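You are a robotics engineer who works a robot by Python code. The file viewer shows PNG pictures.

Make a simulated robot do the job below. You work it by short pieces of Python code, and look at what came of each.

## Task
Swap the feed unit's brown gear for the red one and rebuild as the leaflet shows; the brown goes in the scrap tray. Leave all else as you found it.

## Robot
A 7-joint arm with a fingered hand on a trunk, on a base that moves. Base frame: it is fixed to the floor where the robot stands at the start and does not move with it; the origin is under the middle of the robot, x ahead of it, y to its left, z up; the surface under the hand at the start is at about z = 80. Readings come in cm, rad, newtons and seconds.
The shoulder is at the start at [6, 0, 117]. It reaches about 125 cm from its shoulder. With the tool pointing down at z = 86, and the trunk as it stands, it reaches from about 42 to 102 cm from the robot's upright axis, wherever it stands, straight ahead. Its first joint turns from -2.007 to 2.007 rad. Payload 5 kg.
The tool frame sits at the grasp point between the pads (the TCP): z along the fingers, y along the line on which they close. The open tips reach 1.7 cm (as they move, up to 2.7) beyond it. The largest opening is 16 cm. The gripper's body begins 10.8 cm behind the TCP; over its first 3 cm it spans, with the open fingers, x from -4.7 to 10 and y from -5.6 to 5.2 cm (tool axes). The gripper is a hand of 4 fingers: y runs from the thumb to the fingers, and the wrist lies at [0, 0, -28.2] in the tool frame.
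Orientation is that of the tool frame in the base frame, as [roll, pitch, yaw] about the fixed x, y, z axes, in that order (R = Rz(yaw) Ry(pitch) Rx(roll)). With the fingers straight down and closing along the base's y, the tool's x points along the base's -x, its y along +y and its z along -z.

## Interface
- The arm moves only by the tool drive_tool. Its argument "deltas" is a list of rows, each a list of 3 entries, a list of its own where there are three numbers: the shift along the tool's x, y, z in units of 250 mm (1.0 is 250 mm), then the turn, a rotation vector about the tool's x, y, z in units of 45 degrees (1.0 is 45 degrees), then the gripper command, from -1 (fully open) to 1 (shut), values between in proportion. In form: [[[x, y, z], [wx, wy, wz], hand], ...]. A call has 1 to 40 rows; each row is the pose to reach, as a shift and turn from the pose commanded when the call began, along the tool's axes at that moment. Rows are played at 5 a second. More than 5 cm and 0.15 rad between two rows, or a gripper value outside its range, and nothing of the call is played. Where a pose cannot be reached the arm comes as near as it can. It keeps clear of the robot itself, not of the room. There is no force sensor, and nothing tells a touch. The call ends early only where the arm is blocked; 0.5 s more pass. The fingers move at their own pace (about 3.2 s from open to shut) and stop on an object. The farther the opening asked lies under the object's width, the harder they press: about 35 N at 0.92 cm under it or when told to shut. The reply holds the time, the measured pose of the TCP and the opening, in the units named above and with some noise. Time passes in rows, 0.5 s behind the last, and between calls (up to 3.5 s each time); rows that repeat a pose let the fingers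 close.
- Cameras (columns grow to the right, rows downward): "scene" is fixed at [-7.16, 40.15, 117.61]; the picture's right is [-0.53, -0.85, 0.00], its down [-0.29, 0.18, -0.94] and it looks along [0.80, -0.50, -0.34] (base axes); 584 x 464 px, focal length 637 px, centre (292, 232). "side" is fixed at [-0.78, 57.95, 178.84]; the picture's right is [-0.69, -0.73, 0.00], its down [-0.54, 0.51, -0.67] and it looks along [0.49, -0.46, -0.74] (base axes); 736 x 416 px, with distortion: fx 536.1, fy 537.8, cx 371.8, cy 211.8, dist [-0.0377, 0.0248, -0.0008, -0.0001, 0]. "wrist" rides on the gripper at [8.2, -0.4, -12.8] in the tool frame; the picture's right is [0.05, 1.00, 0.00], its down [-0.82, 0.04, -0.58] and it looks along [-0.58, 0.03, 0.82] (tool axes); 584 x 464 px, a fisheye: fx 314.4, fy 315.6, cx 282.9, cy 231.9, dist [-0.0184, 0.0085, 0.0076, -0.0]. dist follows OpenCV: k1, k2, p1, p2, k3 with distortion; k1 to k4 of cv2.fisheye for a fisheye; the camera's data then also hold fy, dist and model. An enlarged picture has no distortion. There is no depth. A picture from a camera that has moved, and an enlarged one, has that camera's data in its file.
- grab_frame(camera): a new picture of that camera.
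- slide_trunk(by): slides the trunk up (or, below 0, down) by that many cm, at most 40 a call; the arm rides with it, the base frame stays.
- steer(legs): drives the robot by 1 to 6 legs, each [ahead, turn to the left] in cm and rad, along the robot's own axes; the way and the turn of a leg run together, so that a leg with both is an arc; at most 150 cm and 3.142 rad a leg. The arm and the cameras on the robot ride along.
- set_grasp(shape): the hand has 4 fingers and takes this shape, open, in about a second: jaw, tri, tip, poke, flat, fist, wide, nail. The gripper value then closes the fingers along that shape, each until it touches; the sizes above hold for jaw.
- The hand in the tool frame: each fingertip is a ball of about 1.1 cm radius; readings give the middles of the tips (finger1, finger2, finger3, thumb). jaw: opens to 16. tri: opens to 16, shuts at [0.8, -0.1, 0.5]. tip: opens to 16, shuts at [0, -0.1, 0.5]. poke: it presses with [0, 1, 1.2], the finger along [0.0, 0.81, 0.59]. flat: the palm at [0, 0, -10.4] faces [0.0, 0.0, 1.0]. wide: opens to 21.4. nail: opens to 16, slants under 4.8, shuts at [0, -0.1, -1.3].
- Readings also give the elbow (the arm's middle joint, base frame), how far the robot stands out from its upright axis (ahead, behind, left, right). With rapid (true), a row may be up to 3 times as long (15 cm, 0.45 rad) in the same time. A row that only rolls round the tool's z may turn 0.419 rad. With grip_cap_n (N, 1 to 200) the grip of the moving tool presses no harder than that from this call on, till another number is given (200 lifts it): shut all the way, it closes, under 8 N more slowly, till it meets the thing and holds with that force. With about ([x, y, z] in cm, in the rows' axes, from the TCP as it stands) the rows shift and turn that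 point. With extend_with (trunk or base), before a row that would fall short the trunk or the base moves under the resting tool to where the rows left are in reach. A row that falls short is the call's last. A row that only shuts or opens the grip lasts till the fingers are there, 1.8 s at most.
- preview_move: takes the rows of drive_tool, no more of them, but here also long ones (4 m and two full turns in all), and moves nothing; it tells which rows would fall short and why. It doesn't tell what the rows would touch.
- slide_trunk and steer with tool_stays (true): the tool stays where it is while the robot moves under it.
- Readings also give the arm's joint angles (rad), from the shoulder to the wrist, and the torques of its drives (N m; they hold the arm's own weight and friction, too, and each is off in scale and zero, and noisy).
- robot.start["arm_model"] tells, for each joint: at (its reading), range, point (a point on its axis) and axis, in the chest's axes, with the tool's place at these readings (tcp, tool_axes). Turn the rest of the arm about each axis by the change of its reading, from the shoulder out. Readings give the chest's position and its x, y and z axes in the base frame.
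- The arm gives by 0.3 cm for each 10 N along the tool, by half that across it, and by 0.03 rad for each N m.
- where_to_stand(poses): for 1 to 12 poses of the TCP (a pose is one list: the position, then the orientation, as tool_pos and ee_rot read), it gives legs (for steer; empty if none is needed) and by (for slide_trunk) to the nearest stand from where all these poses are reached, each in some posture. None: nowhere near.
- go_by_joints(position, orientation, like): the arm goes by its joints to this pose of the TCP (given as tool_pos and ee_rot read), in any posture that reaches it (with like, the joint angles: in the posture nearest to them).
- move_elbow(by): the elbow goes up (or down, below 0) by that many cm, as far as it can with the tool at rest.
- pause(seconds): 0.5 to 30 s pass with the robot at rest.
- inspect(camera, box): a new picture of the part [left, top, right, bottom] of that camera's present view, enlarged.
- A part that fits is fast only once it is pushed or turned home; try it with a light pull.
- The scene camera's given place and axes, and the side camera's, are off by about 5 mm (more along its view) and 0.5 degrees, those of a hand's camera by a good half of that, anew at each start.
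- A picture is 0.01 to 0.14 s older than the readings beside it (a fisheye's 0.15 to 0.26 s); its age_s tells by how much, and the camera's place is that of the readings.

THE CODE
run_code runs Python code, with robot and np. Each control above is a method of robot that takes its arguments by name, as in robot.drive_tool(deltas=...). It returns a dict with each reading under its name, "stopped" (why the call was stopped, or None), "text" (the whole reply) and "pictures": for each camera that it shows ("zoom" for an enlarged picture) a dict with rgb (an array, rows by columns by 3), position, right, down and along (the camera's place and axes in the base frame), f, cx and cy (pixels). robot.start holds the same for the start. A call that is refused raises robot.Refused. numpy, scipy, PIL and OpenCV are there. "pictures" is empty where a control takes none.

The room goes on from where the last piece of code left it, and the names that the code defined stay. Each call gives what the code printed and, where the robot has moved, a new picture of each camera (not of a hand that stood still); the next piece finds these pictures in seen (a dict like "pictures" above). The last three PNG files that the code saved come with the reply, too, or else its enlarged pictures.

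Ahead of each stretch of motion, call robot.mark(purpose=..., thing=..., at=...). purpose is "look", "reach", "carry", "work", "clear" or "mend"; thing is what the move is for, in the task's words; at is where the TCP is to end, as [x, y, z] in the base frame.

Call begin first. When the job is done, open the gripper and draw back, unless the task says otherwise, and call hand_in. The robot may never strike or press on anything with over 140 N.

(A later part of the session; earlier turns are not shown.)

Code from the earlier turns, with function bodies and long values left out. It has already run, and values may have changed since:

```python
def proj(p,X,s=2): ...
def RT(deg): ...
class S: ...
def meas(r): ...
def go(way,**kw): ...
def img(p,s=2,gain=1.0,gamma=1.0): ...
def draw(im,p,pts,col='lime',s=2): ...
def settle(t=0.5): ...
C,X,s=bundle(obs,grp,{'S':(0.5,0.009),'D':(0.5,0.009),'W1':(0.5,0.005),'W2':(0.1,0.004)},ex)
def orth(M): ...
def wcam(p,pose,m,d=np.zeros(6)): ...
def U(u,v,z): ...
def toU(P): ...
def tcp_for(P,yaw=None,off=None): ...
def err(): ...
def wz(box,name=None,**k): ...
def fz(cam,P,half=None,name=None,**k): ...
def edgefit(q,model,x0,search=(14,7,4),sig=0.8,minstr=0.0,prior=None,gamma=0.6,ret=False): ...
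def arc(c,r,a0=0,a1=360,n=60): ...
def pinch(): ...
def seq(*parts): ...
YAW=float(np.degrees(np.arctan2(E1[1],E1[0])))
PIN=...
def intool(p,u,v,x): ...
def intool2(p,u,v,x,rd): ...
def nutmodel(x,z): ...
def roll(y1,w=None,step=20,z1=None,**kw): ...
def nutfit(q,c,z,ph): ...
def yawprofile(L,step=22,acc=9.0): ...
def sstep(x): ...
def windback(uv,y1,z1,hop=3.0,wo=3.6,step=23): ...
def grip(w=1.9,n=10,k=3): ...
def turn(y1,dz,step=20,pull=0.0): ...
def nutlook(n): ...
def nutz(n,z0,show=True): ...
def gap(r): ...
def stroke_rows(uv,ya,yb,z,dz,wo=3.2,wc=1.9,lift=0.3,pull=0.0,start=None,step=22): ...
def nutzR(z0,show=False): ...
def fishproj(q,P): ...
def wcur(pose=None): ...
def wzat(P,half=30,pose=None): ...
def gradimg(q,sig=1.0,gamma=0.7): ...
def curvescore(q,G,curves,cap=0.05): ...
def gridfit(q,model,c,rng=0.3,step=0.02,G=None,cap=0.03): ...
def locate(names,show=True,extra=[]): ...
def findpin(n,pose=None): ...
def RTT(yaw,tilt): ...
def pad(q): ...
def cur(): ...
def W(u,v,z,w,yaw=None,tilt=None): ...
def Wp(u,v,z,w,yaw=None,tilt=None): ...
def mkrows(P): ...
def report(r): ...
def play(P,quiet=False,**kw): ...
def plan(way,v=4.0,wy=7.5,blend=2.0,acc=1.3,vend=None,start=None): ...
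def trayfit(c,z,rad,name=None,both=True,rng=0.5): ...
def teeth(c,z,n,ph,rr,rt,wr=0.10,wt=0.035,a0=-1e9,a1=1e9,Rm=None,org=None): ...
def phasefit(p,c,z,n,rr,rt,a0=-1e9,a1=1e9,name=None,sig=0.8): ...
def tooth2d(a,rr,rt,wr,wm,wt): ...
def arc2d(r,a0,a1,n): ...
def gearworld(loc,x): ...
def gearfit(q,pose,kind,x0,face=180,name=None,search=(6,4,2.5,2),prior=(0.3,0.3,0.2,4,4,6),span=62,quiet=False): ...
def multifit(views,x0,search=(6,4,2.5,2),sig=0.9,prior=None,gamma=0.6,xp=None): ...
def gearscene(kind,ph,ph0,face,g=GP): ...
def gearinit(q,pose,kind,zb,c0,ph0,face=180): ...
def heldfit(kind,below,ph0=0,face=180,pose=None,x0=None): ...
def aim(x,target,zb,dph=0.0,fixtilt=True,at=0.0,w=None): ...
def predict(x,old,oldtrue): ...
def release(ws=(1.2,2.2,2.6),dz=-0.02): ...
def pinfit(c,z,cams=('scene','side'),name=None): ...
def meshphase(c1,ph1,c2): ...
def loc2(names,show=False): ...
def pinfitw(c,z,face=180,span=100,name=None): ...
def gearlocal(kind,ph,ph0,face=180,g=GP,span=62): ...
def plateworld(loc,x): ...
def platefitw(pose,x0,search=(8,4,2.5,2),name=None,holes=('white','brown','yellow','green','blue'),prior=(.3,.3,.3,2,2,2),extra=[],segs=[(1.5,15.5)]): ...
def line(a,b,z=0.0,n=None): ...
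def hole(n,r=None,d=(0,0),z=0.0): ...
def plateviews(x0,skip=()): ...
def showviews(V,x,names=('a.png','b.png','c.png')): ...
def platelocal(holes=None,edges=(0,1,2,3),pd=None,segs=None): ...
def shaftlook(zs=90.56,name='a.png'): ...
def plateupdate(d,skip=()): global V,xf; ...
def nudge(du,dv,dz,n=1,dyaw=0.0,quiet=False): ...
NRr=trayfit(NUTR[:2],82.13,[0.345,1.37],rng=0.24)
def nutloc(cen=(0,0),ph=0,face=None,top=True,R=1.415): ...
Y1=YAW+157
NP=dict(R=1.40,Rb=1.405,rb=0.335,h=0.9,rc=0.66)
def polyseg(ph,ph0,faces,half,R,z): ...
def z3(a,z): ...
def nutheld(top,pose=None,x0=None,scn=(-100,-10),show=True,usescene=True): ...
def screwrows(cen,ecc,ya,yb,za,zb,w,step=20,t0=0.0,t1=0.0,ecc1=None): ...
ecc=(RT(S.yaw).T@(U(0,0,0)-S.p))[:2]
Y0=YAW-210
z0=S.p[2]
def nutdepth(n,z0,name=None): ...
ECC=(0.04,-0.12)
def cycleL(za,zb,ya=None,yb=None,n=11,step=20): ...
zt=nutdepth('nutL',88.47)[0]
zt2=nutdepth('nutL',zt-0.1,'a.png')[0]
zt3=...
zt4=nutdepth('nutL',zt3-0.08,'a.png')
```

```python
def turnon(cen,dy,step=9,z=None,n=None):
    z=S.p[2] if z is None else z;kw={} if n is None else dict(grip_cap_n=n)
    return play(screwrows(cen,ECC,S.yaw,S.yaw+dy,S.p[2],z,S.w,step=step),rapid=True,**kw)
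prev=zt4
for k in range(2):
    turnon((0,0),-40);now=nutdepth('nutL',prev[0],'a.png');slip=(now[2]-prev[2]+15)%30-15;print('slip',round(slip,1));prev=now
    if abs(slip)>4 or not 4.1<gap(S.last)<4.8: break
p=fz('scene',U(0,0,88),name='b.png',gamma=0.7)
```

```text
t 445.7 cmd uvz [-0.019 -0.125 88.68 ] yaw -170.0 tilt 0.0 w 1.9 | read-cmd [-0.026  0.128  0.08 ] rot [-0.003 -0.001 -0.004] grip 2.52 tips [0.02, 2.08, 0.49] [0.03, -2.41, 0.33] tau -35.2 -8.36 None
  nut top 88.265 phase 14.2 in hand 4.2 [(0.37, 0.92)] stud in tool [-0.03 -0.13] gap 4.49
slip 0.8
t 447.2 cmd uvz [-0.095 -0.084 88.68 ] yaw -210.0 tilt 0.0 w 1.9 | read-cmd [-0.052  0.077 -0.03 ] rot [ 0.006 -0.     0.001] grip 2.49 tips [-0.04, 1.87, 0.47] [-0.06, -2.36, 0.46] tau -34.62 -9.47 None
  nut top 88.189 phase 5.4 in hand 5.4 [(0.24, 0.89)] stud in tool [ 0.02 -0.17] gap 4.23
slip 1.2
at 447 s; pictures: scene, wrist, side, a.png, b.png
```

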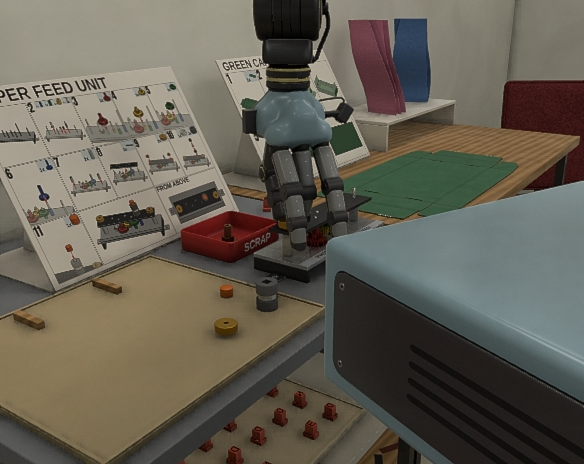

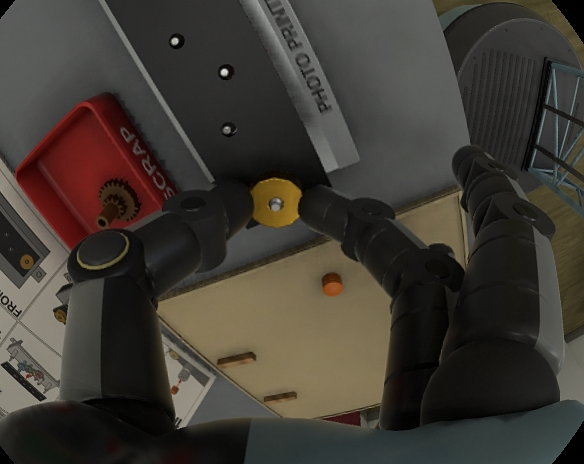

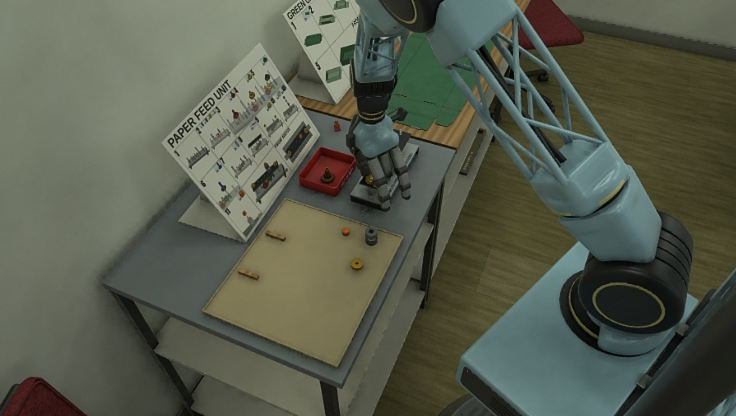

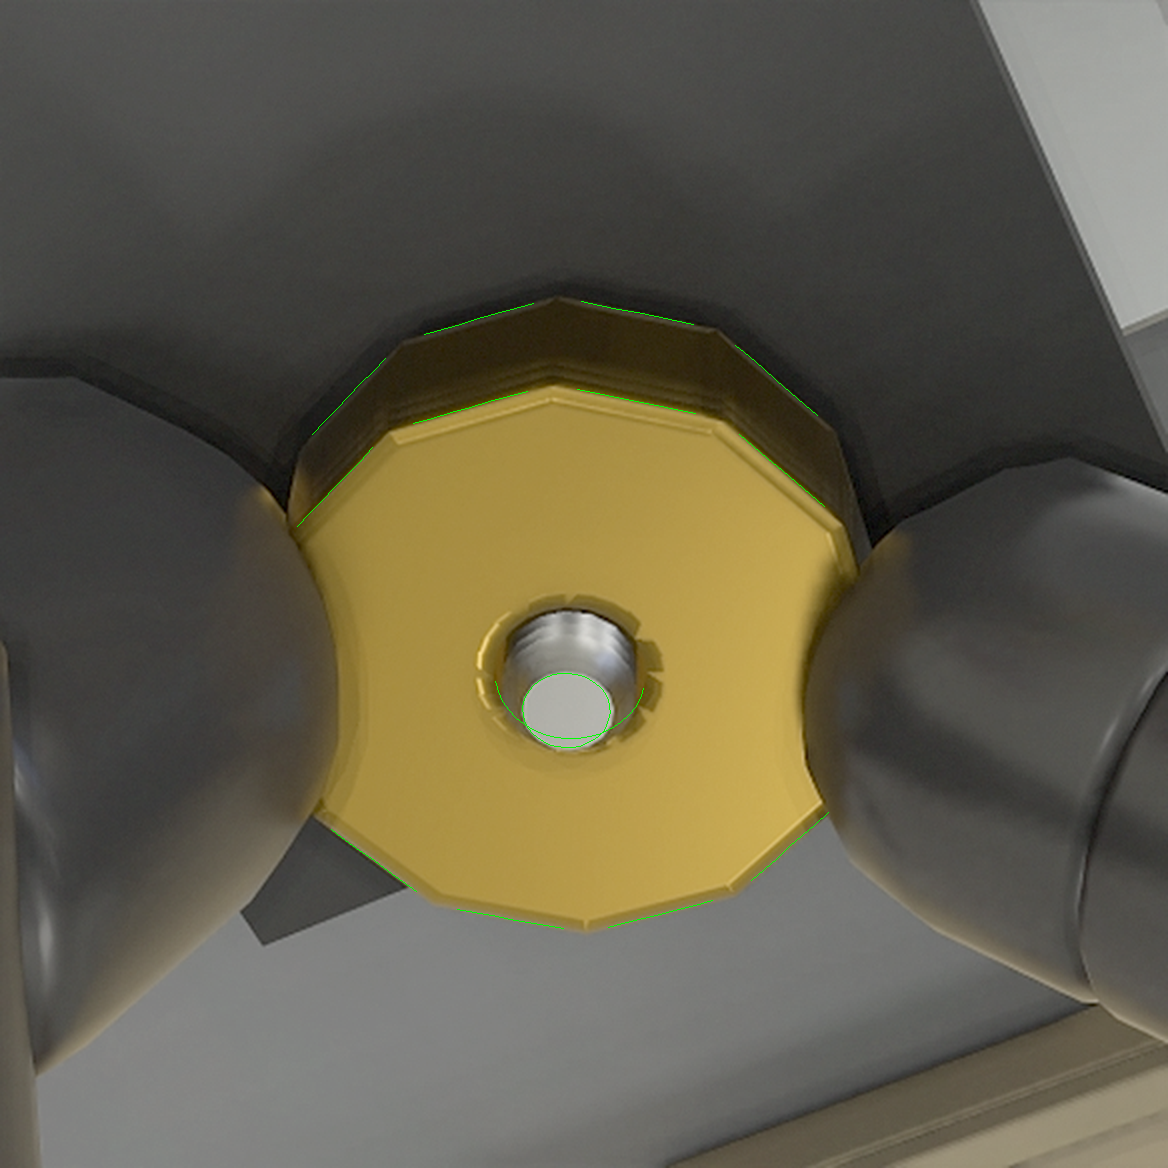

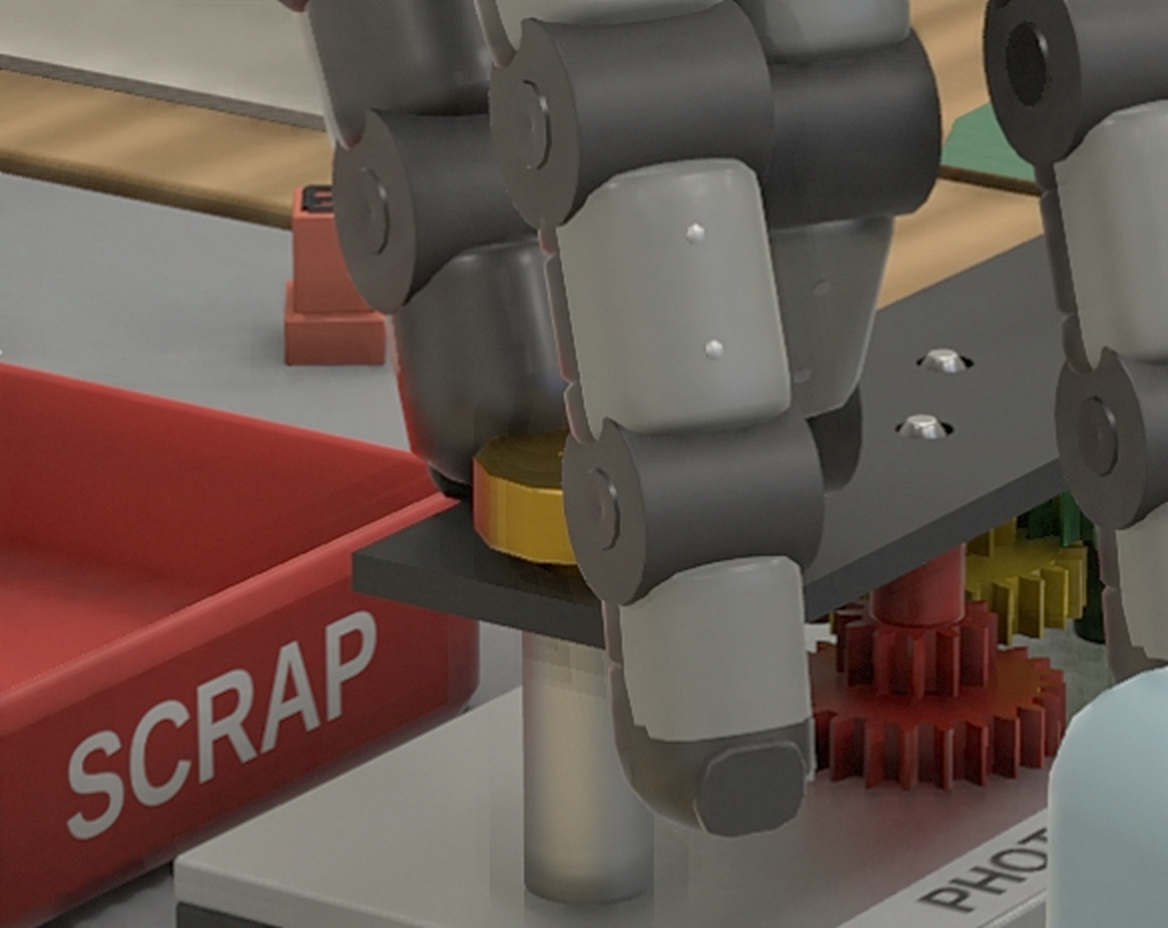

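```python
def regrip(cen,ya,z,n=14,wo=3.2,step=22):
    y0=S.yaw;z0=S.p[2];rows=[[*S.p,y0,wo,0]]
    f=yawprofile(abs(ya-y0),step);m=len(f)
    for i,a in enumerate(f):
        h=min(1,(i+1)/1.5,(m-1-i)/1.5);yw=y0+(ya-y0)*a
        rows.append([*(U(cen[0],cen[1],z0*(1-a)+z*a+0.3*h)-RT(yw)@np.r_[ECC,0]),yw,wo,0])
    last=rows[-1];rows+=[[*last[:4],2.4,0],[*last[:4],1.9,0],[*last[:4],1.9,0]]
    return rows
r=play(regrip((0,0),YAW-129.6,88.68),rapid=True,grip_cap_n=15)
prev=nutdepth('nutL',88.19,'a.png')
for k in range(4):
    turnon((0,0),-20,step=7);now=nutdepth('nutL',prev[0],'a.png');slip=(now[2]-prev[2]+8)%30-8;print('slip',round(slip,1));prev=now
    if abs(slip)>6 or not 4.1<gap(S.last)<4.8: break
p=fz('scene',U(0,0,88),name='b.png',gamma=0.7)
```

```text
t 450.9 cmd uvz [ 0.067 -0.107 88.68 ] yaw -129.6 tilt 0.0 w 1.9 | read-cmd [-0.054  0.118 -0.08 ] rot [-0.     0.001 -0.   ] grip 2.64 tips [0.08, 1.92, 0.46] [-0.01, -2.42, 0.36] tau -35.32 -10.17 None
  nut top 88.19 phase 4.7 in hand 14.3 [(0.28, 0.88)] stud in tool [-0.02 -0.14] gap 4.34
t 452.1 cmd uvz [ 0.026 -0.124 88.68 ] yaw -149.6 tilt 0.0 w 1.9 | read-cmd [ 0.163  0.113 -0.03 ] rot [ 0.005 -0.001  0.003] grip 2.55 tips [0.08, 1.92, 0.46] [-0.01, -2.42, 0.36] tau -35.88 -10.39 None
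  nut top 88.167 phase 15.5 in hand 15.1 [(0.28, 0.92)] stud in tool [-0.01 -0.16] gap 4.34
slip 0.8
t 453.2 cmd uvz [-0.018 -0.125 88.68 ] yaw -169.6 tilt 0.0 w 1.9 | read-cmd [ 0.037  0.1   -0.04 ] rot [ 0.004 -0.002  0.003] grip 2.55 tips [0.08, 1.92, 0.46] [-0.01, -2.42, 0.36] tau -36.09 -11.04 None
  nut top 88.164 phase 26.6 in hand 16.2 [(0.25, 0.9)] stud in tool [ 0.   -0.15] gap 4.34
slip 1.2
t 454.5 cmd uvz [-0.059 -0.112 88.68 ] yaw -189.6 tilt 0.0 w 1.9 | read-cmd [-0.034  0.027 -0.01 ] rot [-0.    -0.004  0.008] grip 2.57 tips [0.08, 1.92, 0.46] [-0.01, -2.42, 0.36] tau -33.27 -9.57 None
  nut top 88.154 phase 8.8 in hand 18.4 [(0.27, 0.92)] stud in tool [ 0.01 -0.14] gap 4.34
slip 2.2
t 455.8 cmd uvz [-0.094 -0.085 88.68 ] yaw -209.6 tilt 0.0 w 1.9 | read-cmd [-0.018  0.008  0.02 ] rot [ 0.004 -0.001  0.007] grip 2.57 tips [0.08, 1.92, 0.46] [0.01, -2.35, 0.37] tau -34.31 -9.83 None
  nut top 88.149 phase 21.9 in hand 21.5 [(0.29, 0.95)] stud in tool [-0.01 -0.17] gap 4.27
slip 3.0
at 456 s; pictures: scene, wrist, side, a.png, b.png
```

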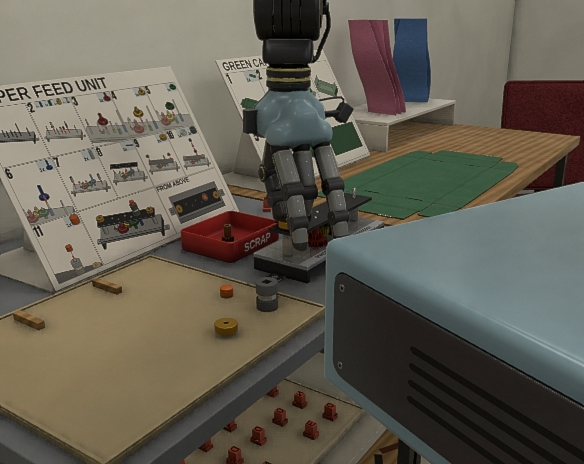

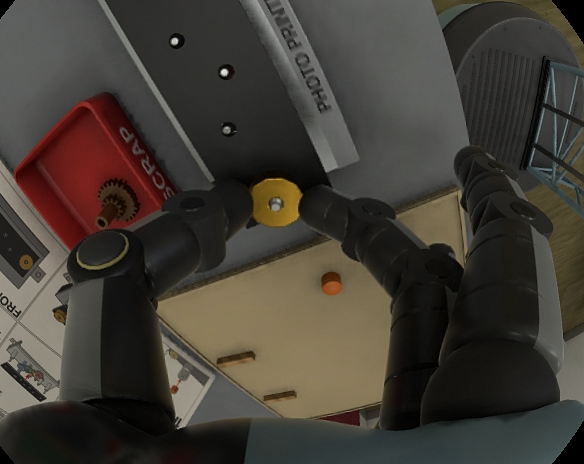

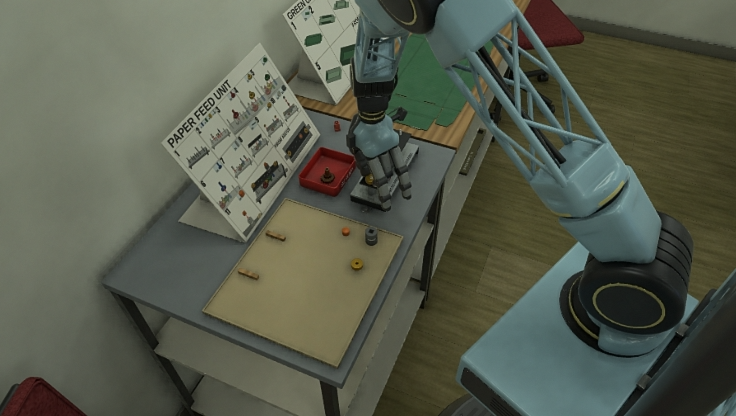

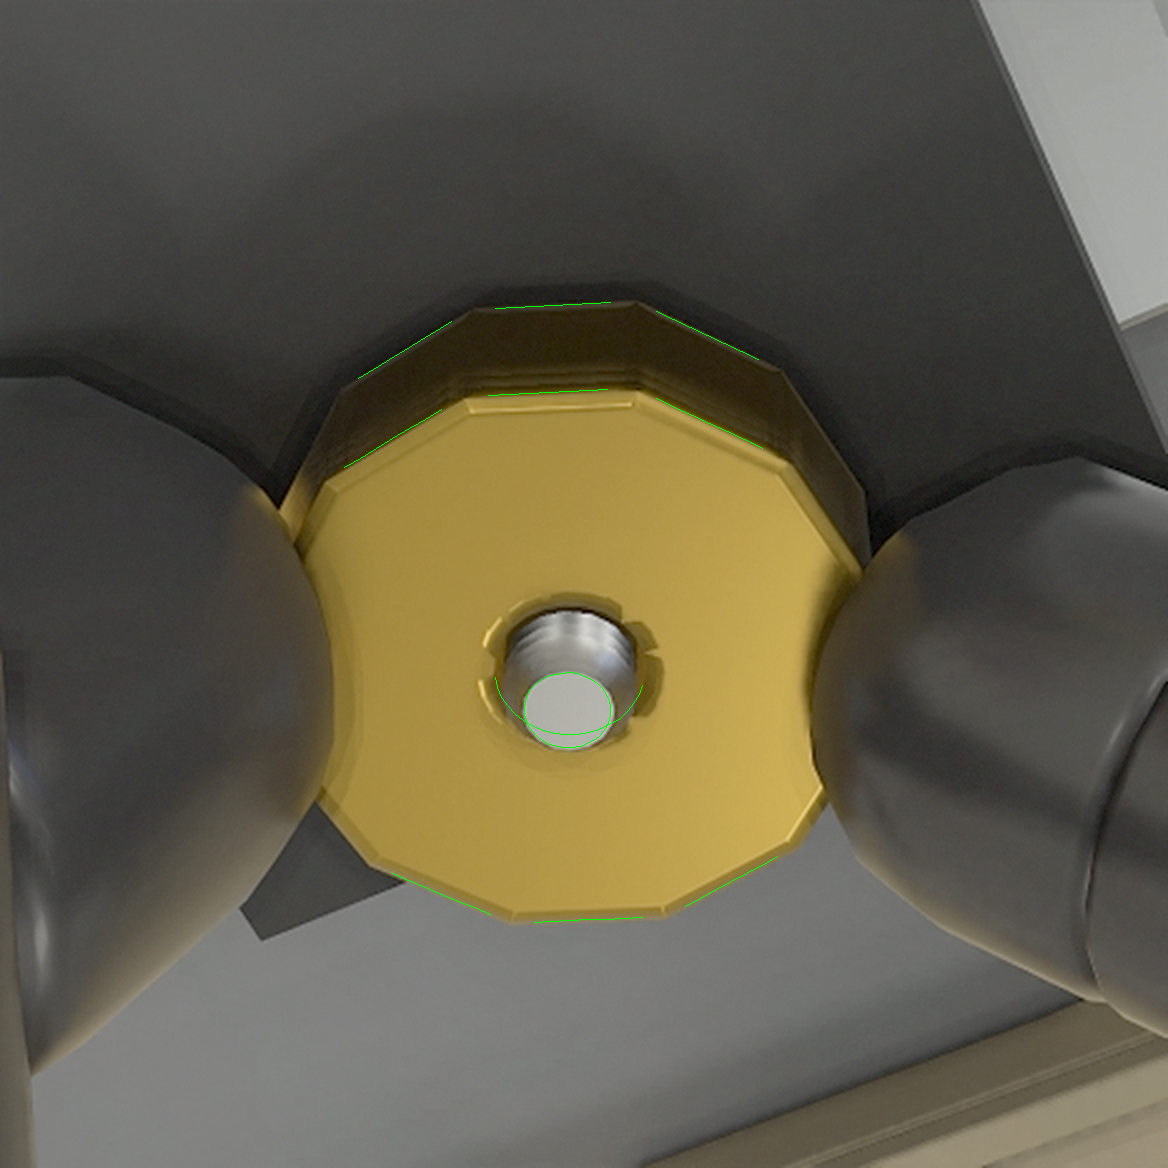

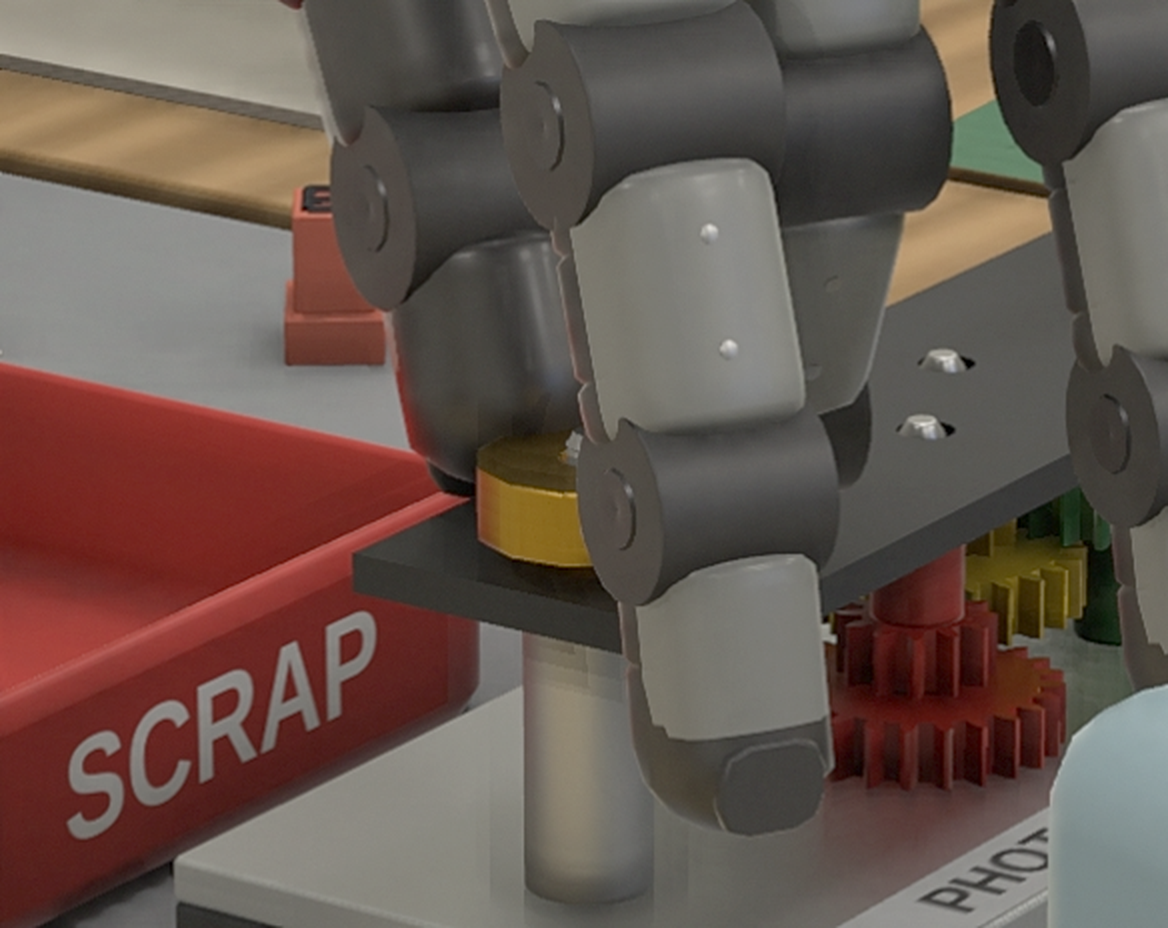

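```python
for l in S.log[-16:]: print(l[3]['time_s'],round(l[1]-YAW),l[2],l[3]['joint torques'][6],l[3]['joint torques'][5],[k for k in l[3] if 'joint' in k][0],l[3][[k for k in l[3] if 'joint' in k and 'tor' not in k][0]][6])
for l in S.log[11:24]: print(l[3]['time_s'],round(l[1]-YAW),l[2],l[3]['joint torques'][6])
print(robot.start['arm_model']['joints'][6] if 'joints' in robot.start['arm_model'] else robot.start['arm_model'])
```

```text
401.6 157 1.9 0.25 0.42 joint angles -2.37
403.3 157 1.9 0.09 0.2 joint angles -2.363
409.9 -210 1.9 0.23 -0.11 joint angles 2.756
415.9 157 3.2 0.11 0.22 joint angles -2.41
421.9 -210 1.9 0.2 0.39 joint angles 2.704
427.7 157 3.2 0.27 0.28 joint angles -2.426
433.4 -210 1.9 0.09 -0.07 joint angles 2.67
438.9 157 3.2 0.07 0.0 joint angles -2.431
444.3 -130 1.9 0.29 -0.22 joint angles 1.543
445.7 -170 1.9 0.15 1.42 joint angles 2.1
447.2 -210 1.9 0.16 1.08 joint angles 2.635
450.9 -130 1.9 0.07 0.0 joint angles 1.531
452.1 -150 1.9 0.18 0.38 joint angles 1.803
453.2 -170 1.9 0.17 0.32 joint angles 2.072
454.5 -190 1.9 0.23 0.36 joint angles 2.34
455.8 -210 1.9 0.33 0.36 joint angles 2.613
37.7 -165 4.0 0.03
40.5 -165 1.6 0.13
43.2 -15 1.6 -0.06
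45.1 -20 3.9 0.06
47.1 -23 1.8 0.23
47.9 -23 1.8 0.35
50.6 -23 3.0 -0.03
51.9 -23 1.8 0.12
54.5 -23 1.9 0.21
57.7 157 1.9 0.06
63.9 -207 3.2 0.04
65.6 -207 1.9 0.11
70.1 157 1.9 0.06
{'at': [0.53128, 0.58242, 0.44209, 1.71845, -0.30194, 0.90844, -1.53641], 'range': [[-1.95477, 1.95477], [-0.31416, 2.70526], [-2.56563, 2.56563], [0.03491, 2.56563], [-2.86234, 2.86234], [-2.00713, 2.00713], [-3.00197, 3.00197]], 'point': [[5.99, 0.0, -9.99], [5.99, 0.0, 0.01], [13.09, -4.17, 12.52], [33.41, -13.96, 39.55], [47.61, -14.76, 33.75], [72.31, -13.89, 14.49], [72.32, -13.89, 7.49]], 'axis': [[0.0001, 0.0, -1.0], [0.5066, 0.8622, 0.0], [0.4741, -0.2786, 0.8352], [0.1498, 0.9603, 0.2353], [0.7884, 0.0276, -0.6145], [-0.0344, 0.9994, 0.0008], [0.0005, 0.0008, -1.0]], 'slides': [False, False, False, False, False, False, False], 'tcp': [72.33, -13.87, -13.68], 'tool_axes': [[-1.0, -0.0001, -0.0005], [-0.0001, 1.0, 0.0008], [0.0005, 0.0008, -1.0]]}
at 456 s; pictures: none, as the robot has not moved
```

```python
turnon((0,0),-19,step=7);now=nutdepth('nutL',prev[0],'a.png');slip=(now[2]-prev[2]+8)%30-8;print('slip',round(slip,1),S.last['joint torques'][6],S.last['joint angles'][6]);prev=now
p=fz('scene',U(0,0,88),name='b.png',gamma=0.7)
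```

```text
t 456.8 cmd uvz [-0.116 -0.049 88.68 ] yaw -228.6 tilt 0.0 w 1.9 | read-cmd [-0.071  0.125  0.08 ] rot [ 0.006 -0.004  0.008] grip 2.54 tips [0.08, 1.92, 0.46] [0.01, -2.35, 0.37] tau -31.18 -6.95 None
  nut top 88.21 phase 11.5 in hand 0.1 [(0.16, 0.95)] stud in tool [ 0.06 -0.16] gap 4.27
slip 8.7 0.33 2.857
at 457 s; pictures: scene, wrist, side, a.png, b.png
```

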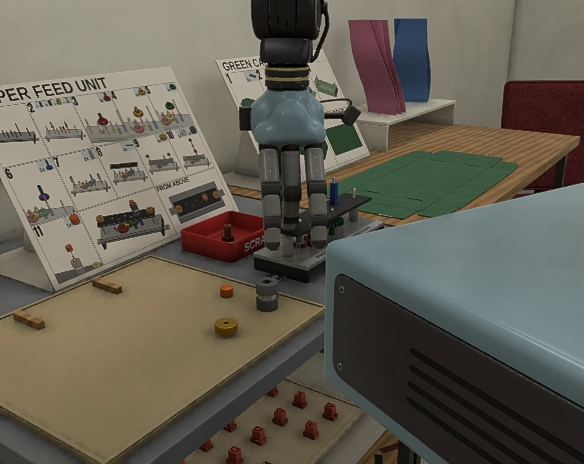

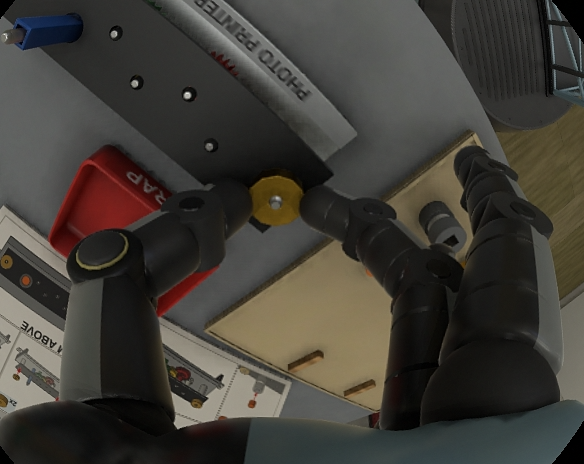

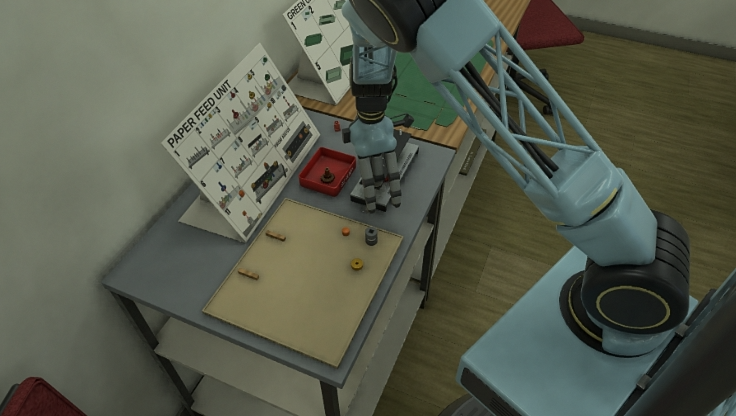

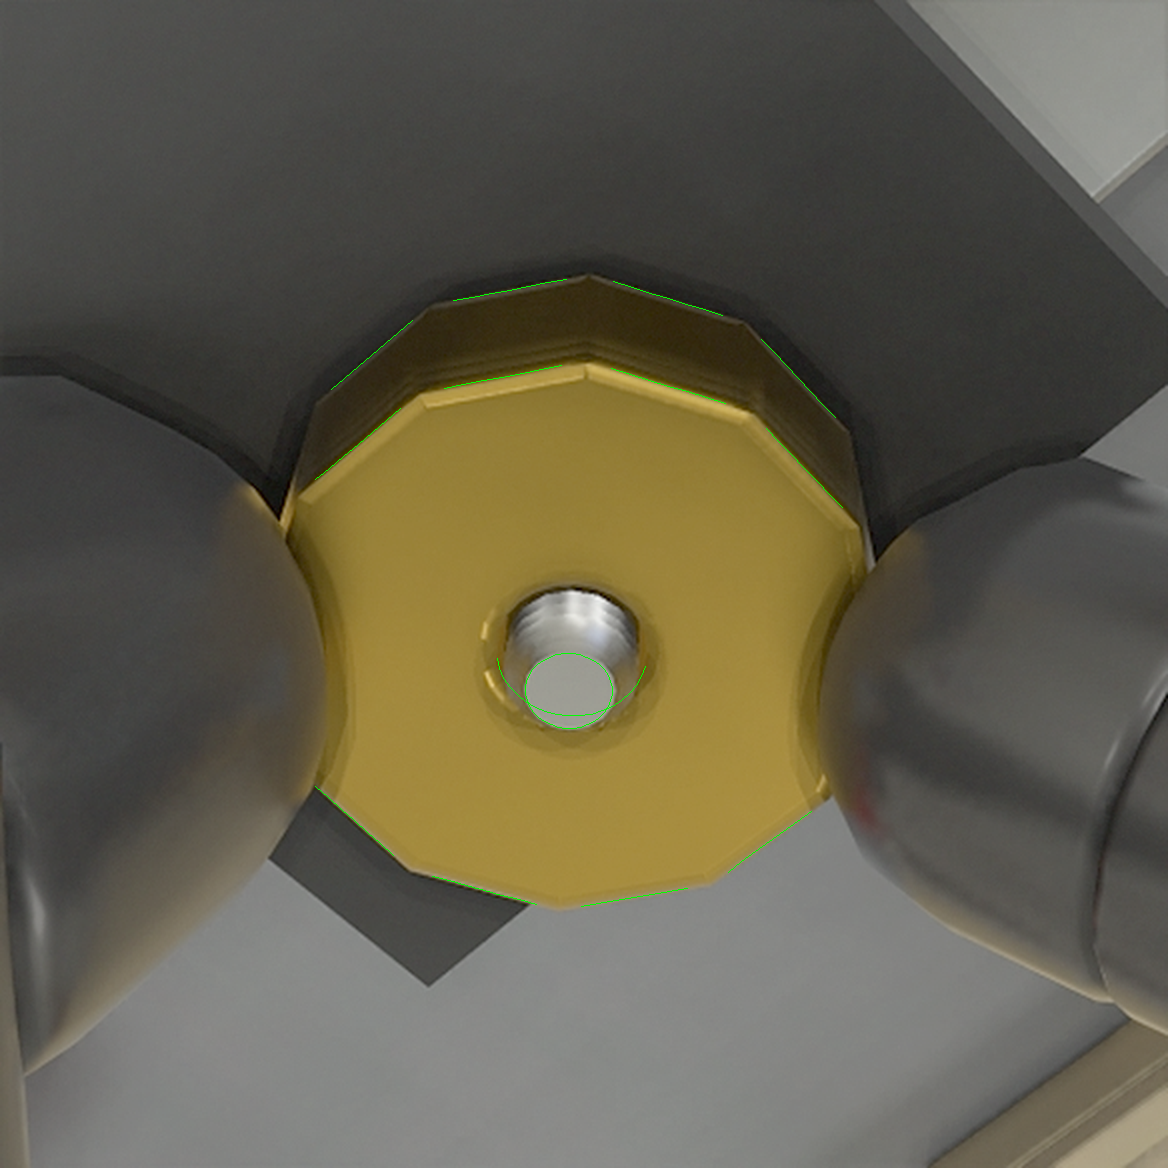

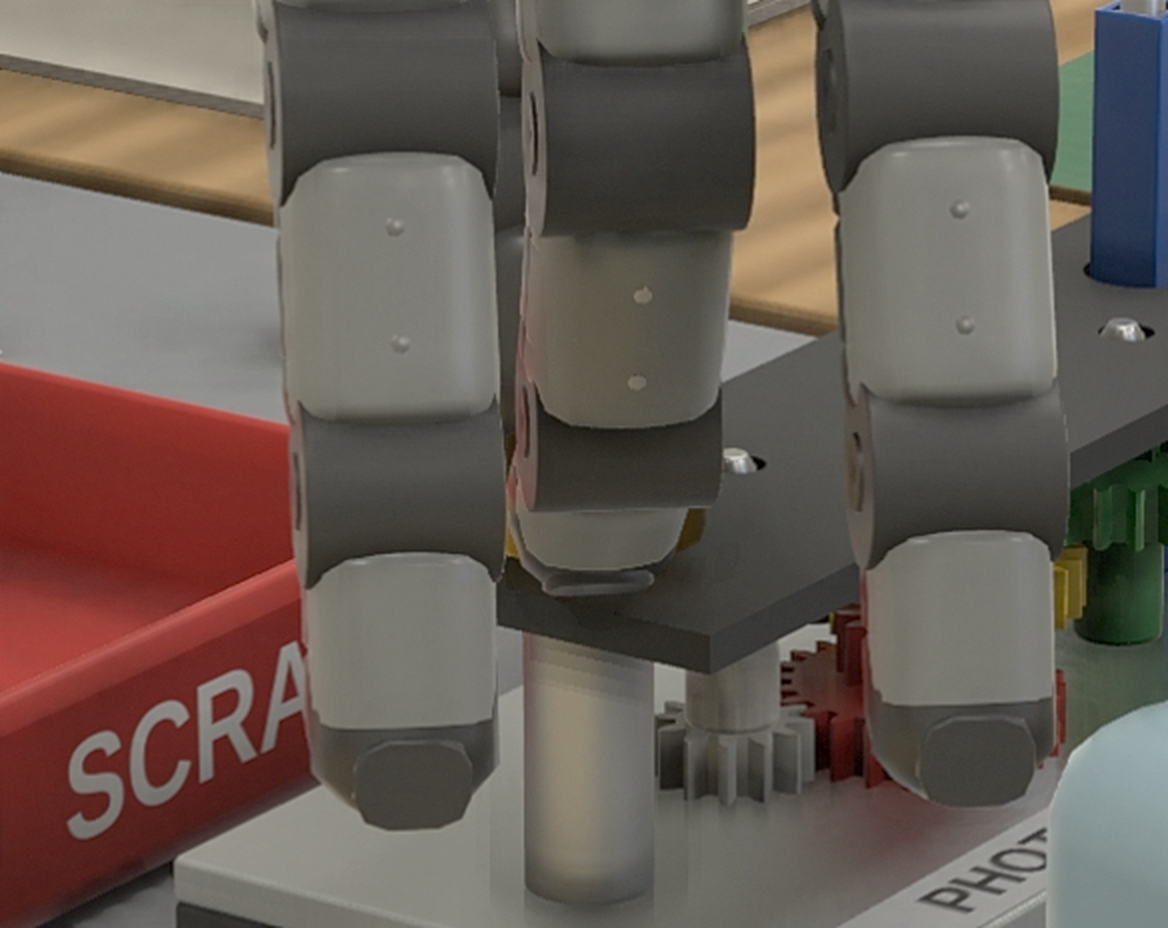

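```python
u0,v0,z0=toU(S.p);y0=S.yaw
robot.mark(purpose='clear',thing='nut',at=[float(a) for a in U(u0,v0,92)])
release((2.8,3.5),dz=0.03)
robot.mark(purpose='reach',thing='nut',at=[float(a) for a in U(NRr[0],NRr[1],82.65)])
r=go([W(u0,v0,92.0,3.6,y0+12),W(-10,-2.8,93.5,3.7,YAW-115),Wp(NRr[0],NRr[1],90,3.7,YAW-8),Wp(NRr[0],NRr[1],87,3.7,YAW),Wp(NRr[0],NRr[1],82.66,3.7)],v=3.0,wy=13,blend=2.0,acc=0.8,vend=0.35,rapid=True);settle()
print(S.last['joint angles'],S.last['elbow'] if 'elbow' in S.last else '')
q=wz([205,110,355,260],'a.png',gamma=0.6);p=fz('scene',U(*NRr),name='b.png',gamma=0.7)
print('pinch',toU(pinch()))
c=wcam(q,meas(S.last),C['M']);s,t=gridfit(c,lambda y:[arc(U(y[0],y[1],82.13),0.345,n=37),arc(U(y[0],y[1],82.13),1.36,n=61)],NRr[:2],0.4,0.015);print(s,t)
p=fz('scene',U(0,0,88),name='c.png',gamma=0.7);print(nutz('nutL',88.17,show=False))
```

```text
t 463.7 cmd uvz [-20.709  -5.333  82.66 ] yaw 0.0 tilt 0.0 w 3.7 | read-cmd [0.079 0.079 0.03 ] rot [-0.002 -0.001  0.001] grip 3.7 tips [0.02, 2.93, 0.64] [-0.01, -3.16, 0.43] tau -29.92 -6.46 None
t 464.2 cmd uvz [-20.709  -5.333  82.66 ] yaw 0.0 tilt 0.0 w 3.7 | read-cmd [0.083 0.088 0.02 ] rot [-0.002 -0.001  0.001] grip 3.7 tips [0.02, 2.93, 0.64] [-0.01, -3.16, 0.43] tau -32.04 -6.47 None
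[-0.113, 0.651, 0.127, 2.234, -0.298, 0.271, 0.094] [39.11, 4.43, 154.29]
pinch [-20.655  -5.305  82.18 ]
0.8981553153772092 [np.float64(-20.628796445435626), np.float64(-5.403138500777948)]
(np.float64(88.167), 0.25, 0.92)
at 464 s; pictures: scene, wrist, side, a.png, b.png, c.png
```

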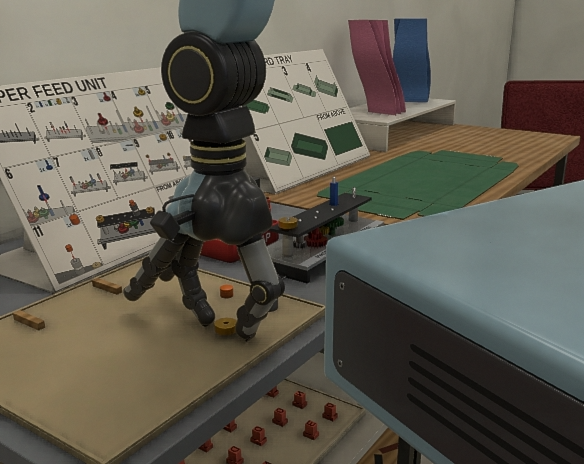

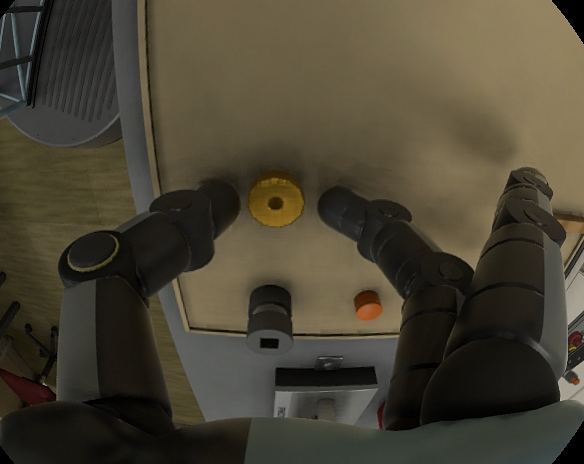

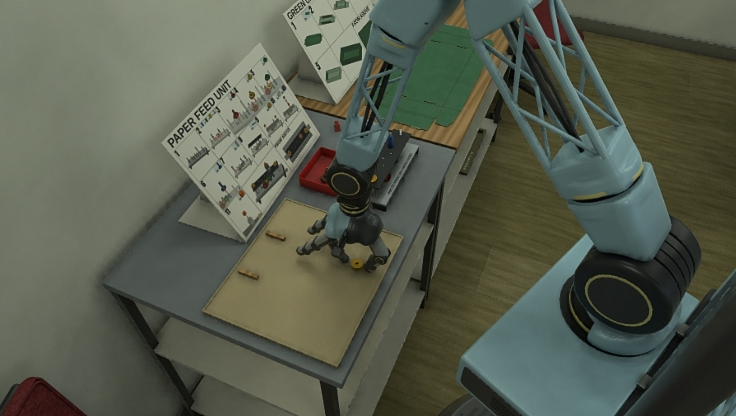

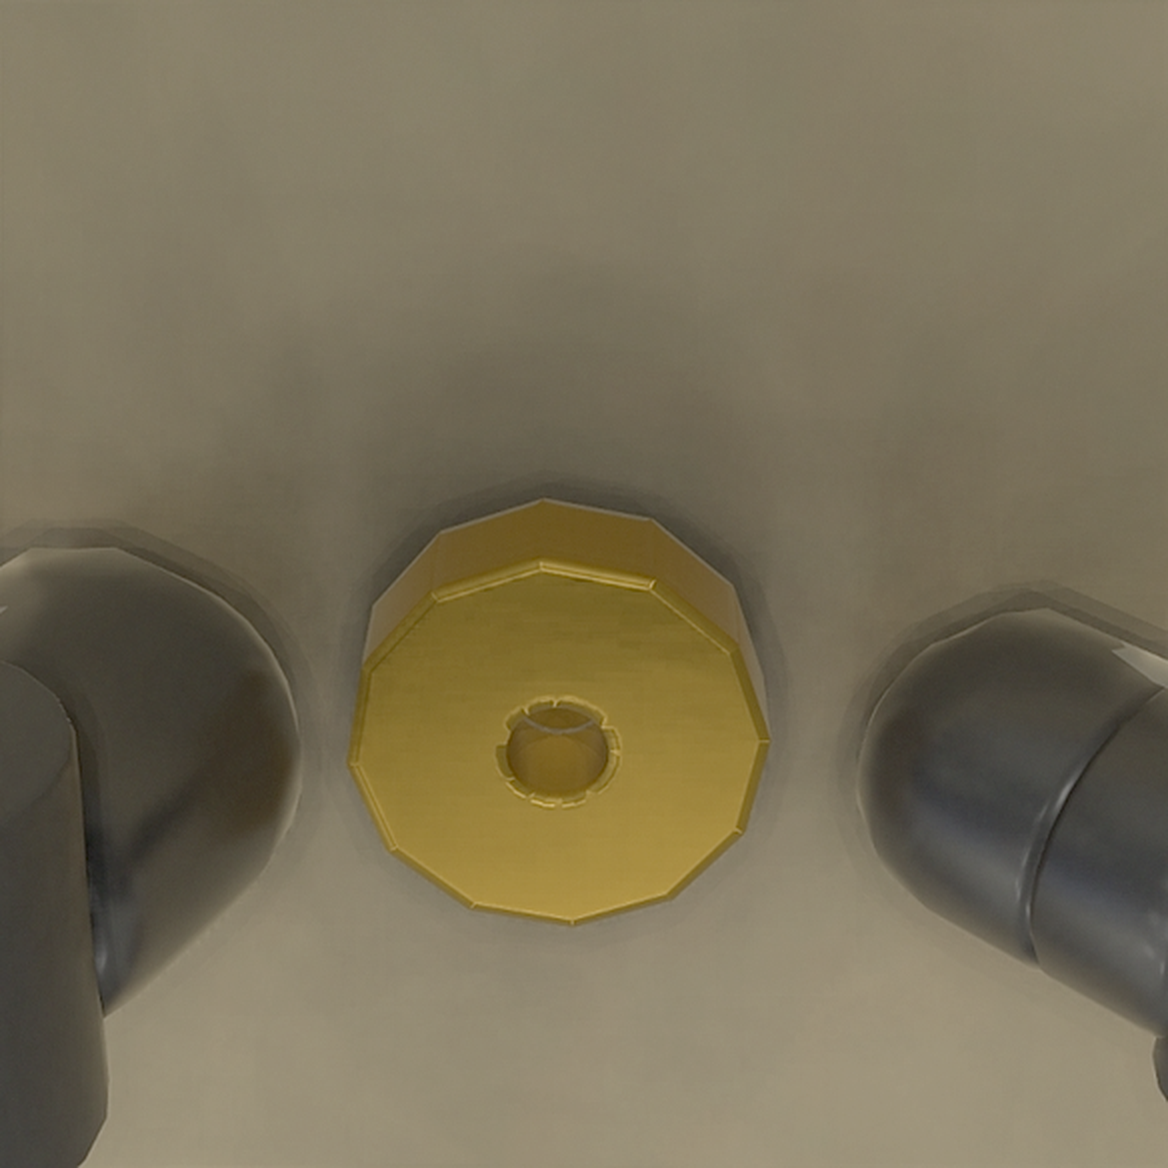

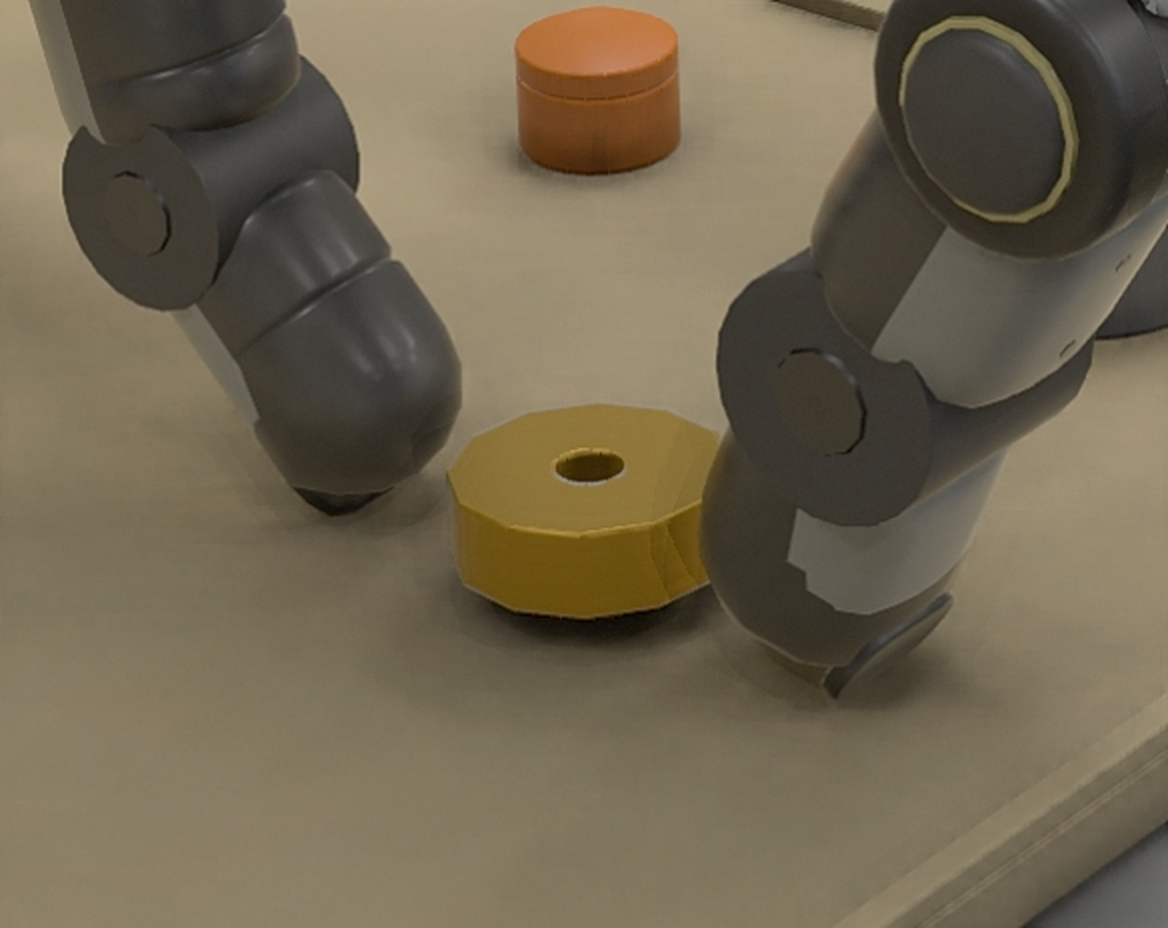

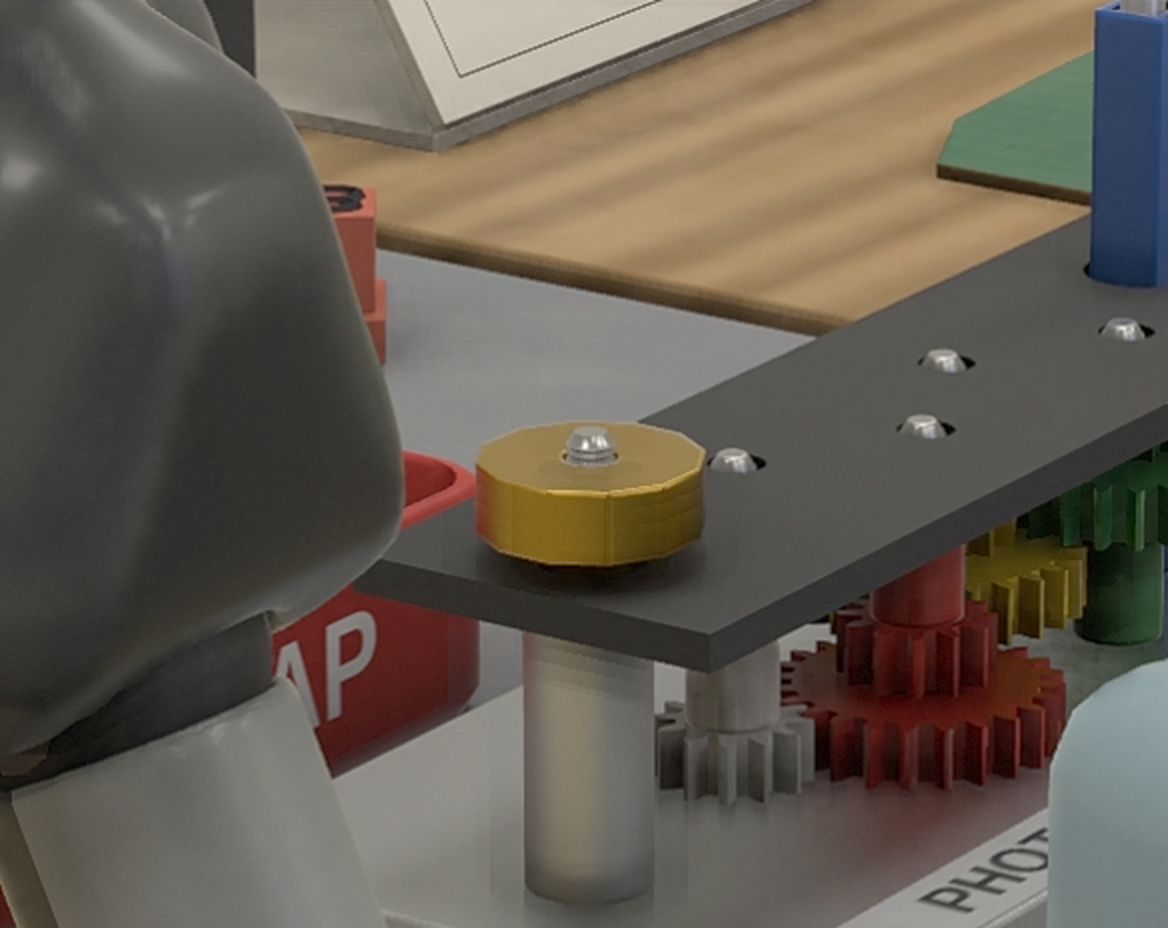

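```python
u0,v0,z0=toU(S.p);u1,v1,z1=u0+0.0,v0-0.07,z0-0.03
r=play([W(u1,v1,z1,3.2),W(u1,v1,z1,2.5),W(u1,v1,z1,1.9),W(u1,v1,z1,1.9),W(u1,v1,z1,1.9)],grip_cap_n=10)
print(gap(r));assert 4.2<gap(r)<4.7
YR1=YAW+50;YR0=YAW-70;CR=(PIN['nutR'][0],0.0)
robot.mark(purpose='carry',thing='nut',at=[float(a) for a in U(*CR,88.95)])
T=toU(U(*CR,0)-RT(YR1)@np.r_[0.05,-0.18,0])
r=go([W(u1,v1,89,1.9,YAW+2),W(0,-2.5,94.5,1.9,YAW+20),W(T[0],T[1],95.5,1.9,YR1),W(T[0],T[1],90.75,1.9,YR1)],v=3.5,wy=8,blend=2.0,acc=0.8,vend=0.4);settle()
print(gap(r));assert 4.1<gap(r)<4.7
locate(['yellow','green','blue','brown'])
q=wz([205,110,355,260],'a.png',gamma=0.6);p=fz('scene',U(*CR,89),name='b.png',gamma=0.7)
```

```text
t 466.1 cmd uvz [-20.709  -5.403  82.63 ] yaw 0.0 tilt 0.0 w 1.9 | read-cmd [-0.16   0.175  0.07 ] rot [-0.002 -0.001  0.001] grip 2.42 tips [-0.03, 2.03, 0.53] [0.02, -2.4, 0.42] tau -31.7 -7.5 None
4.43
t 470.7 cmd uvz [19.36   0.154 90.75 ] yaw 50.0 tilt 0.0 w 1.9 | read-cmd [-0.044  0.07   0.14 ] rot [ 0.006 -0.004 -0.007] grip 2.43 tips [-0.03, 2.03, 0.53] [0.02, -2.4, 0.42] tau -43.62 -12.03 None
t 471.2 cmd uvz [19.36   0.154 90.75 ] yaw 50.0 tilt 0.0 w 1.9 | read-cmd [-0.031  0.075  0.12 ] rot [ 0.006 -0.004 -0.007] grip 2.43 tips [-0.03, 2.03, 0.53] [0.02, -2.4, 0.42] tau -40.92 -13.4 None
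4.43
locate [('yellow', np.float64(0.95), 0.008), ('green', np.float64(0.96), 0.009), ('blue', np.float64(0.63), 0.1), ('brown', np.float64(0.96), 0.018)]
  true tcp [19.297  0.216 90.77 ] true-cmd (uvz) [-0.063  0.062  0.02 ] pinch [19.322  0.157 90.27 ] rot [ 0.005 -0.004 -0.005]
at 471 s; pictures: scene, wrist, side, pins.png, a.png, b.png
```

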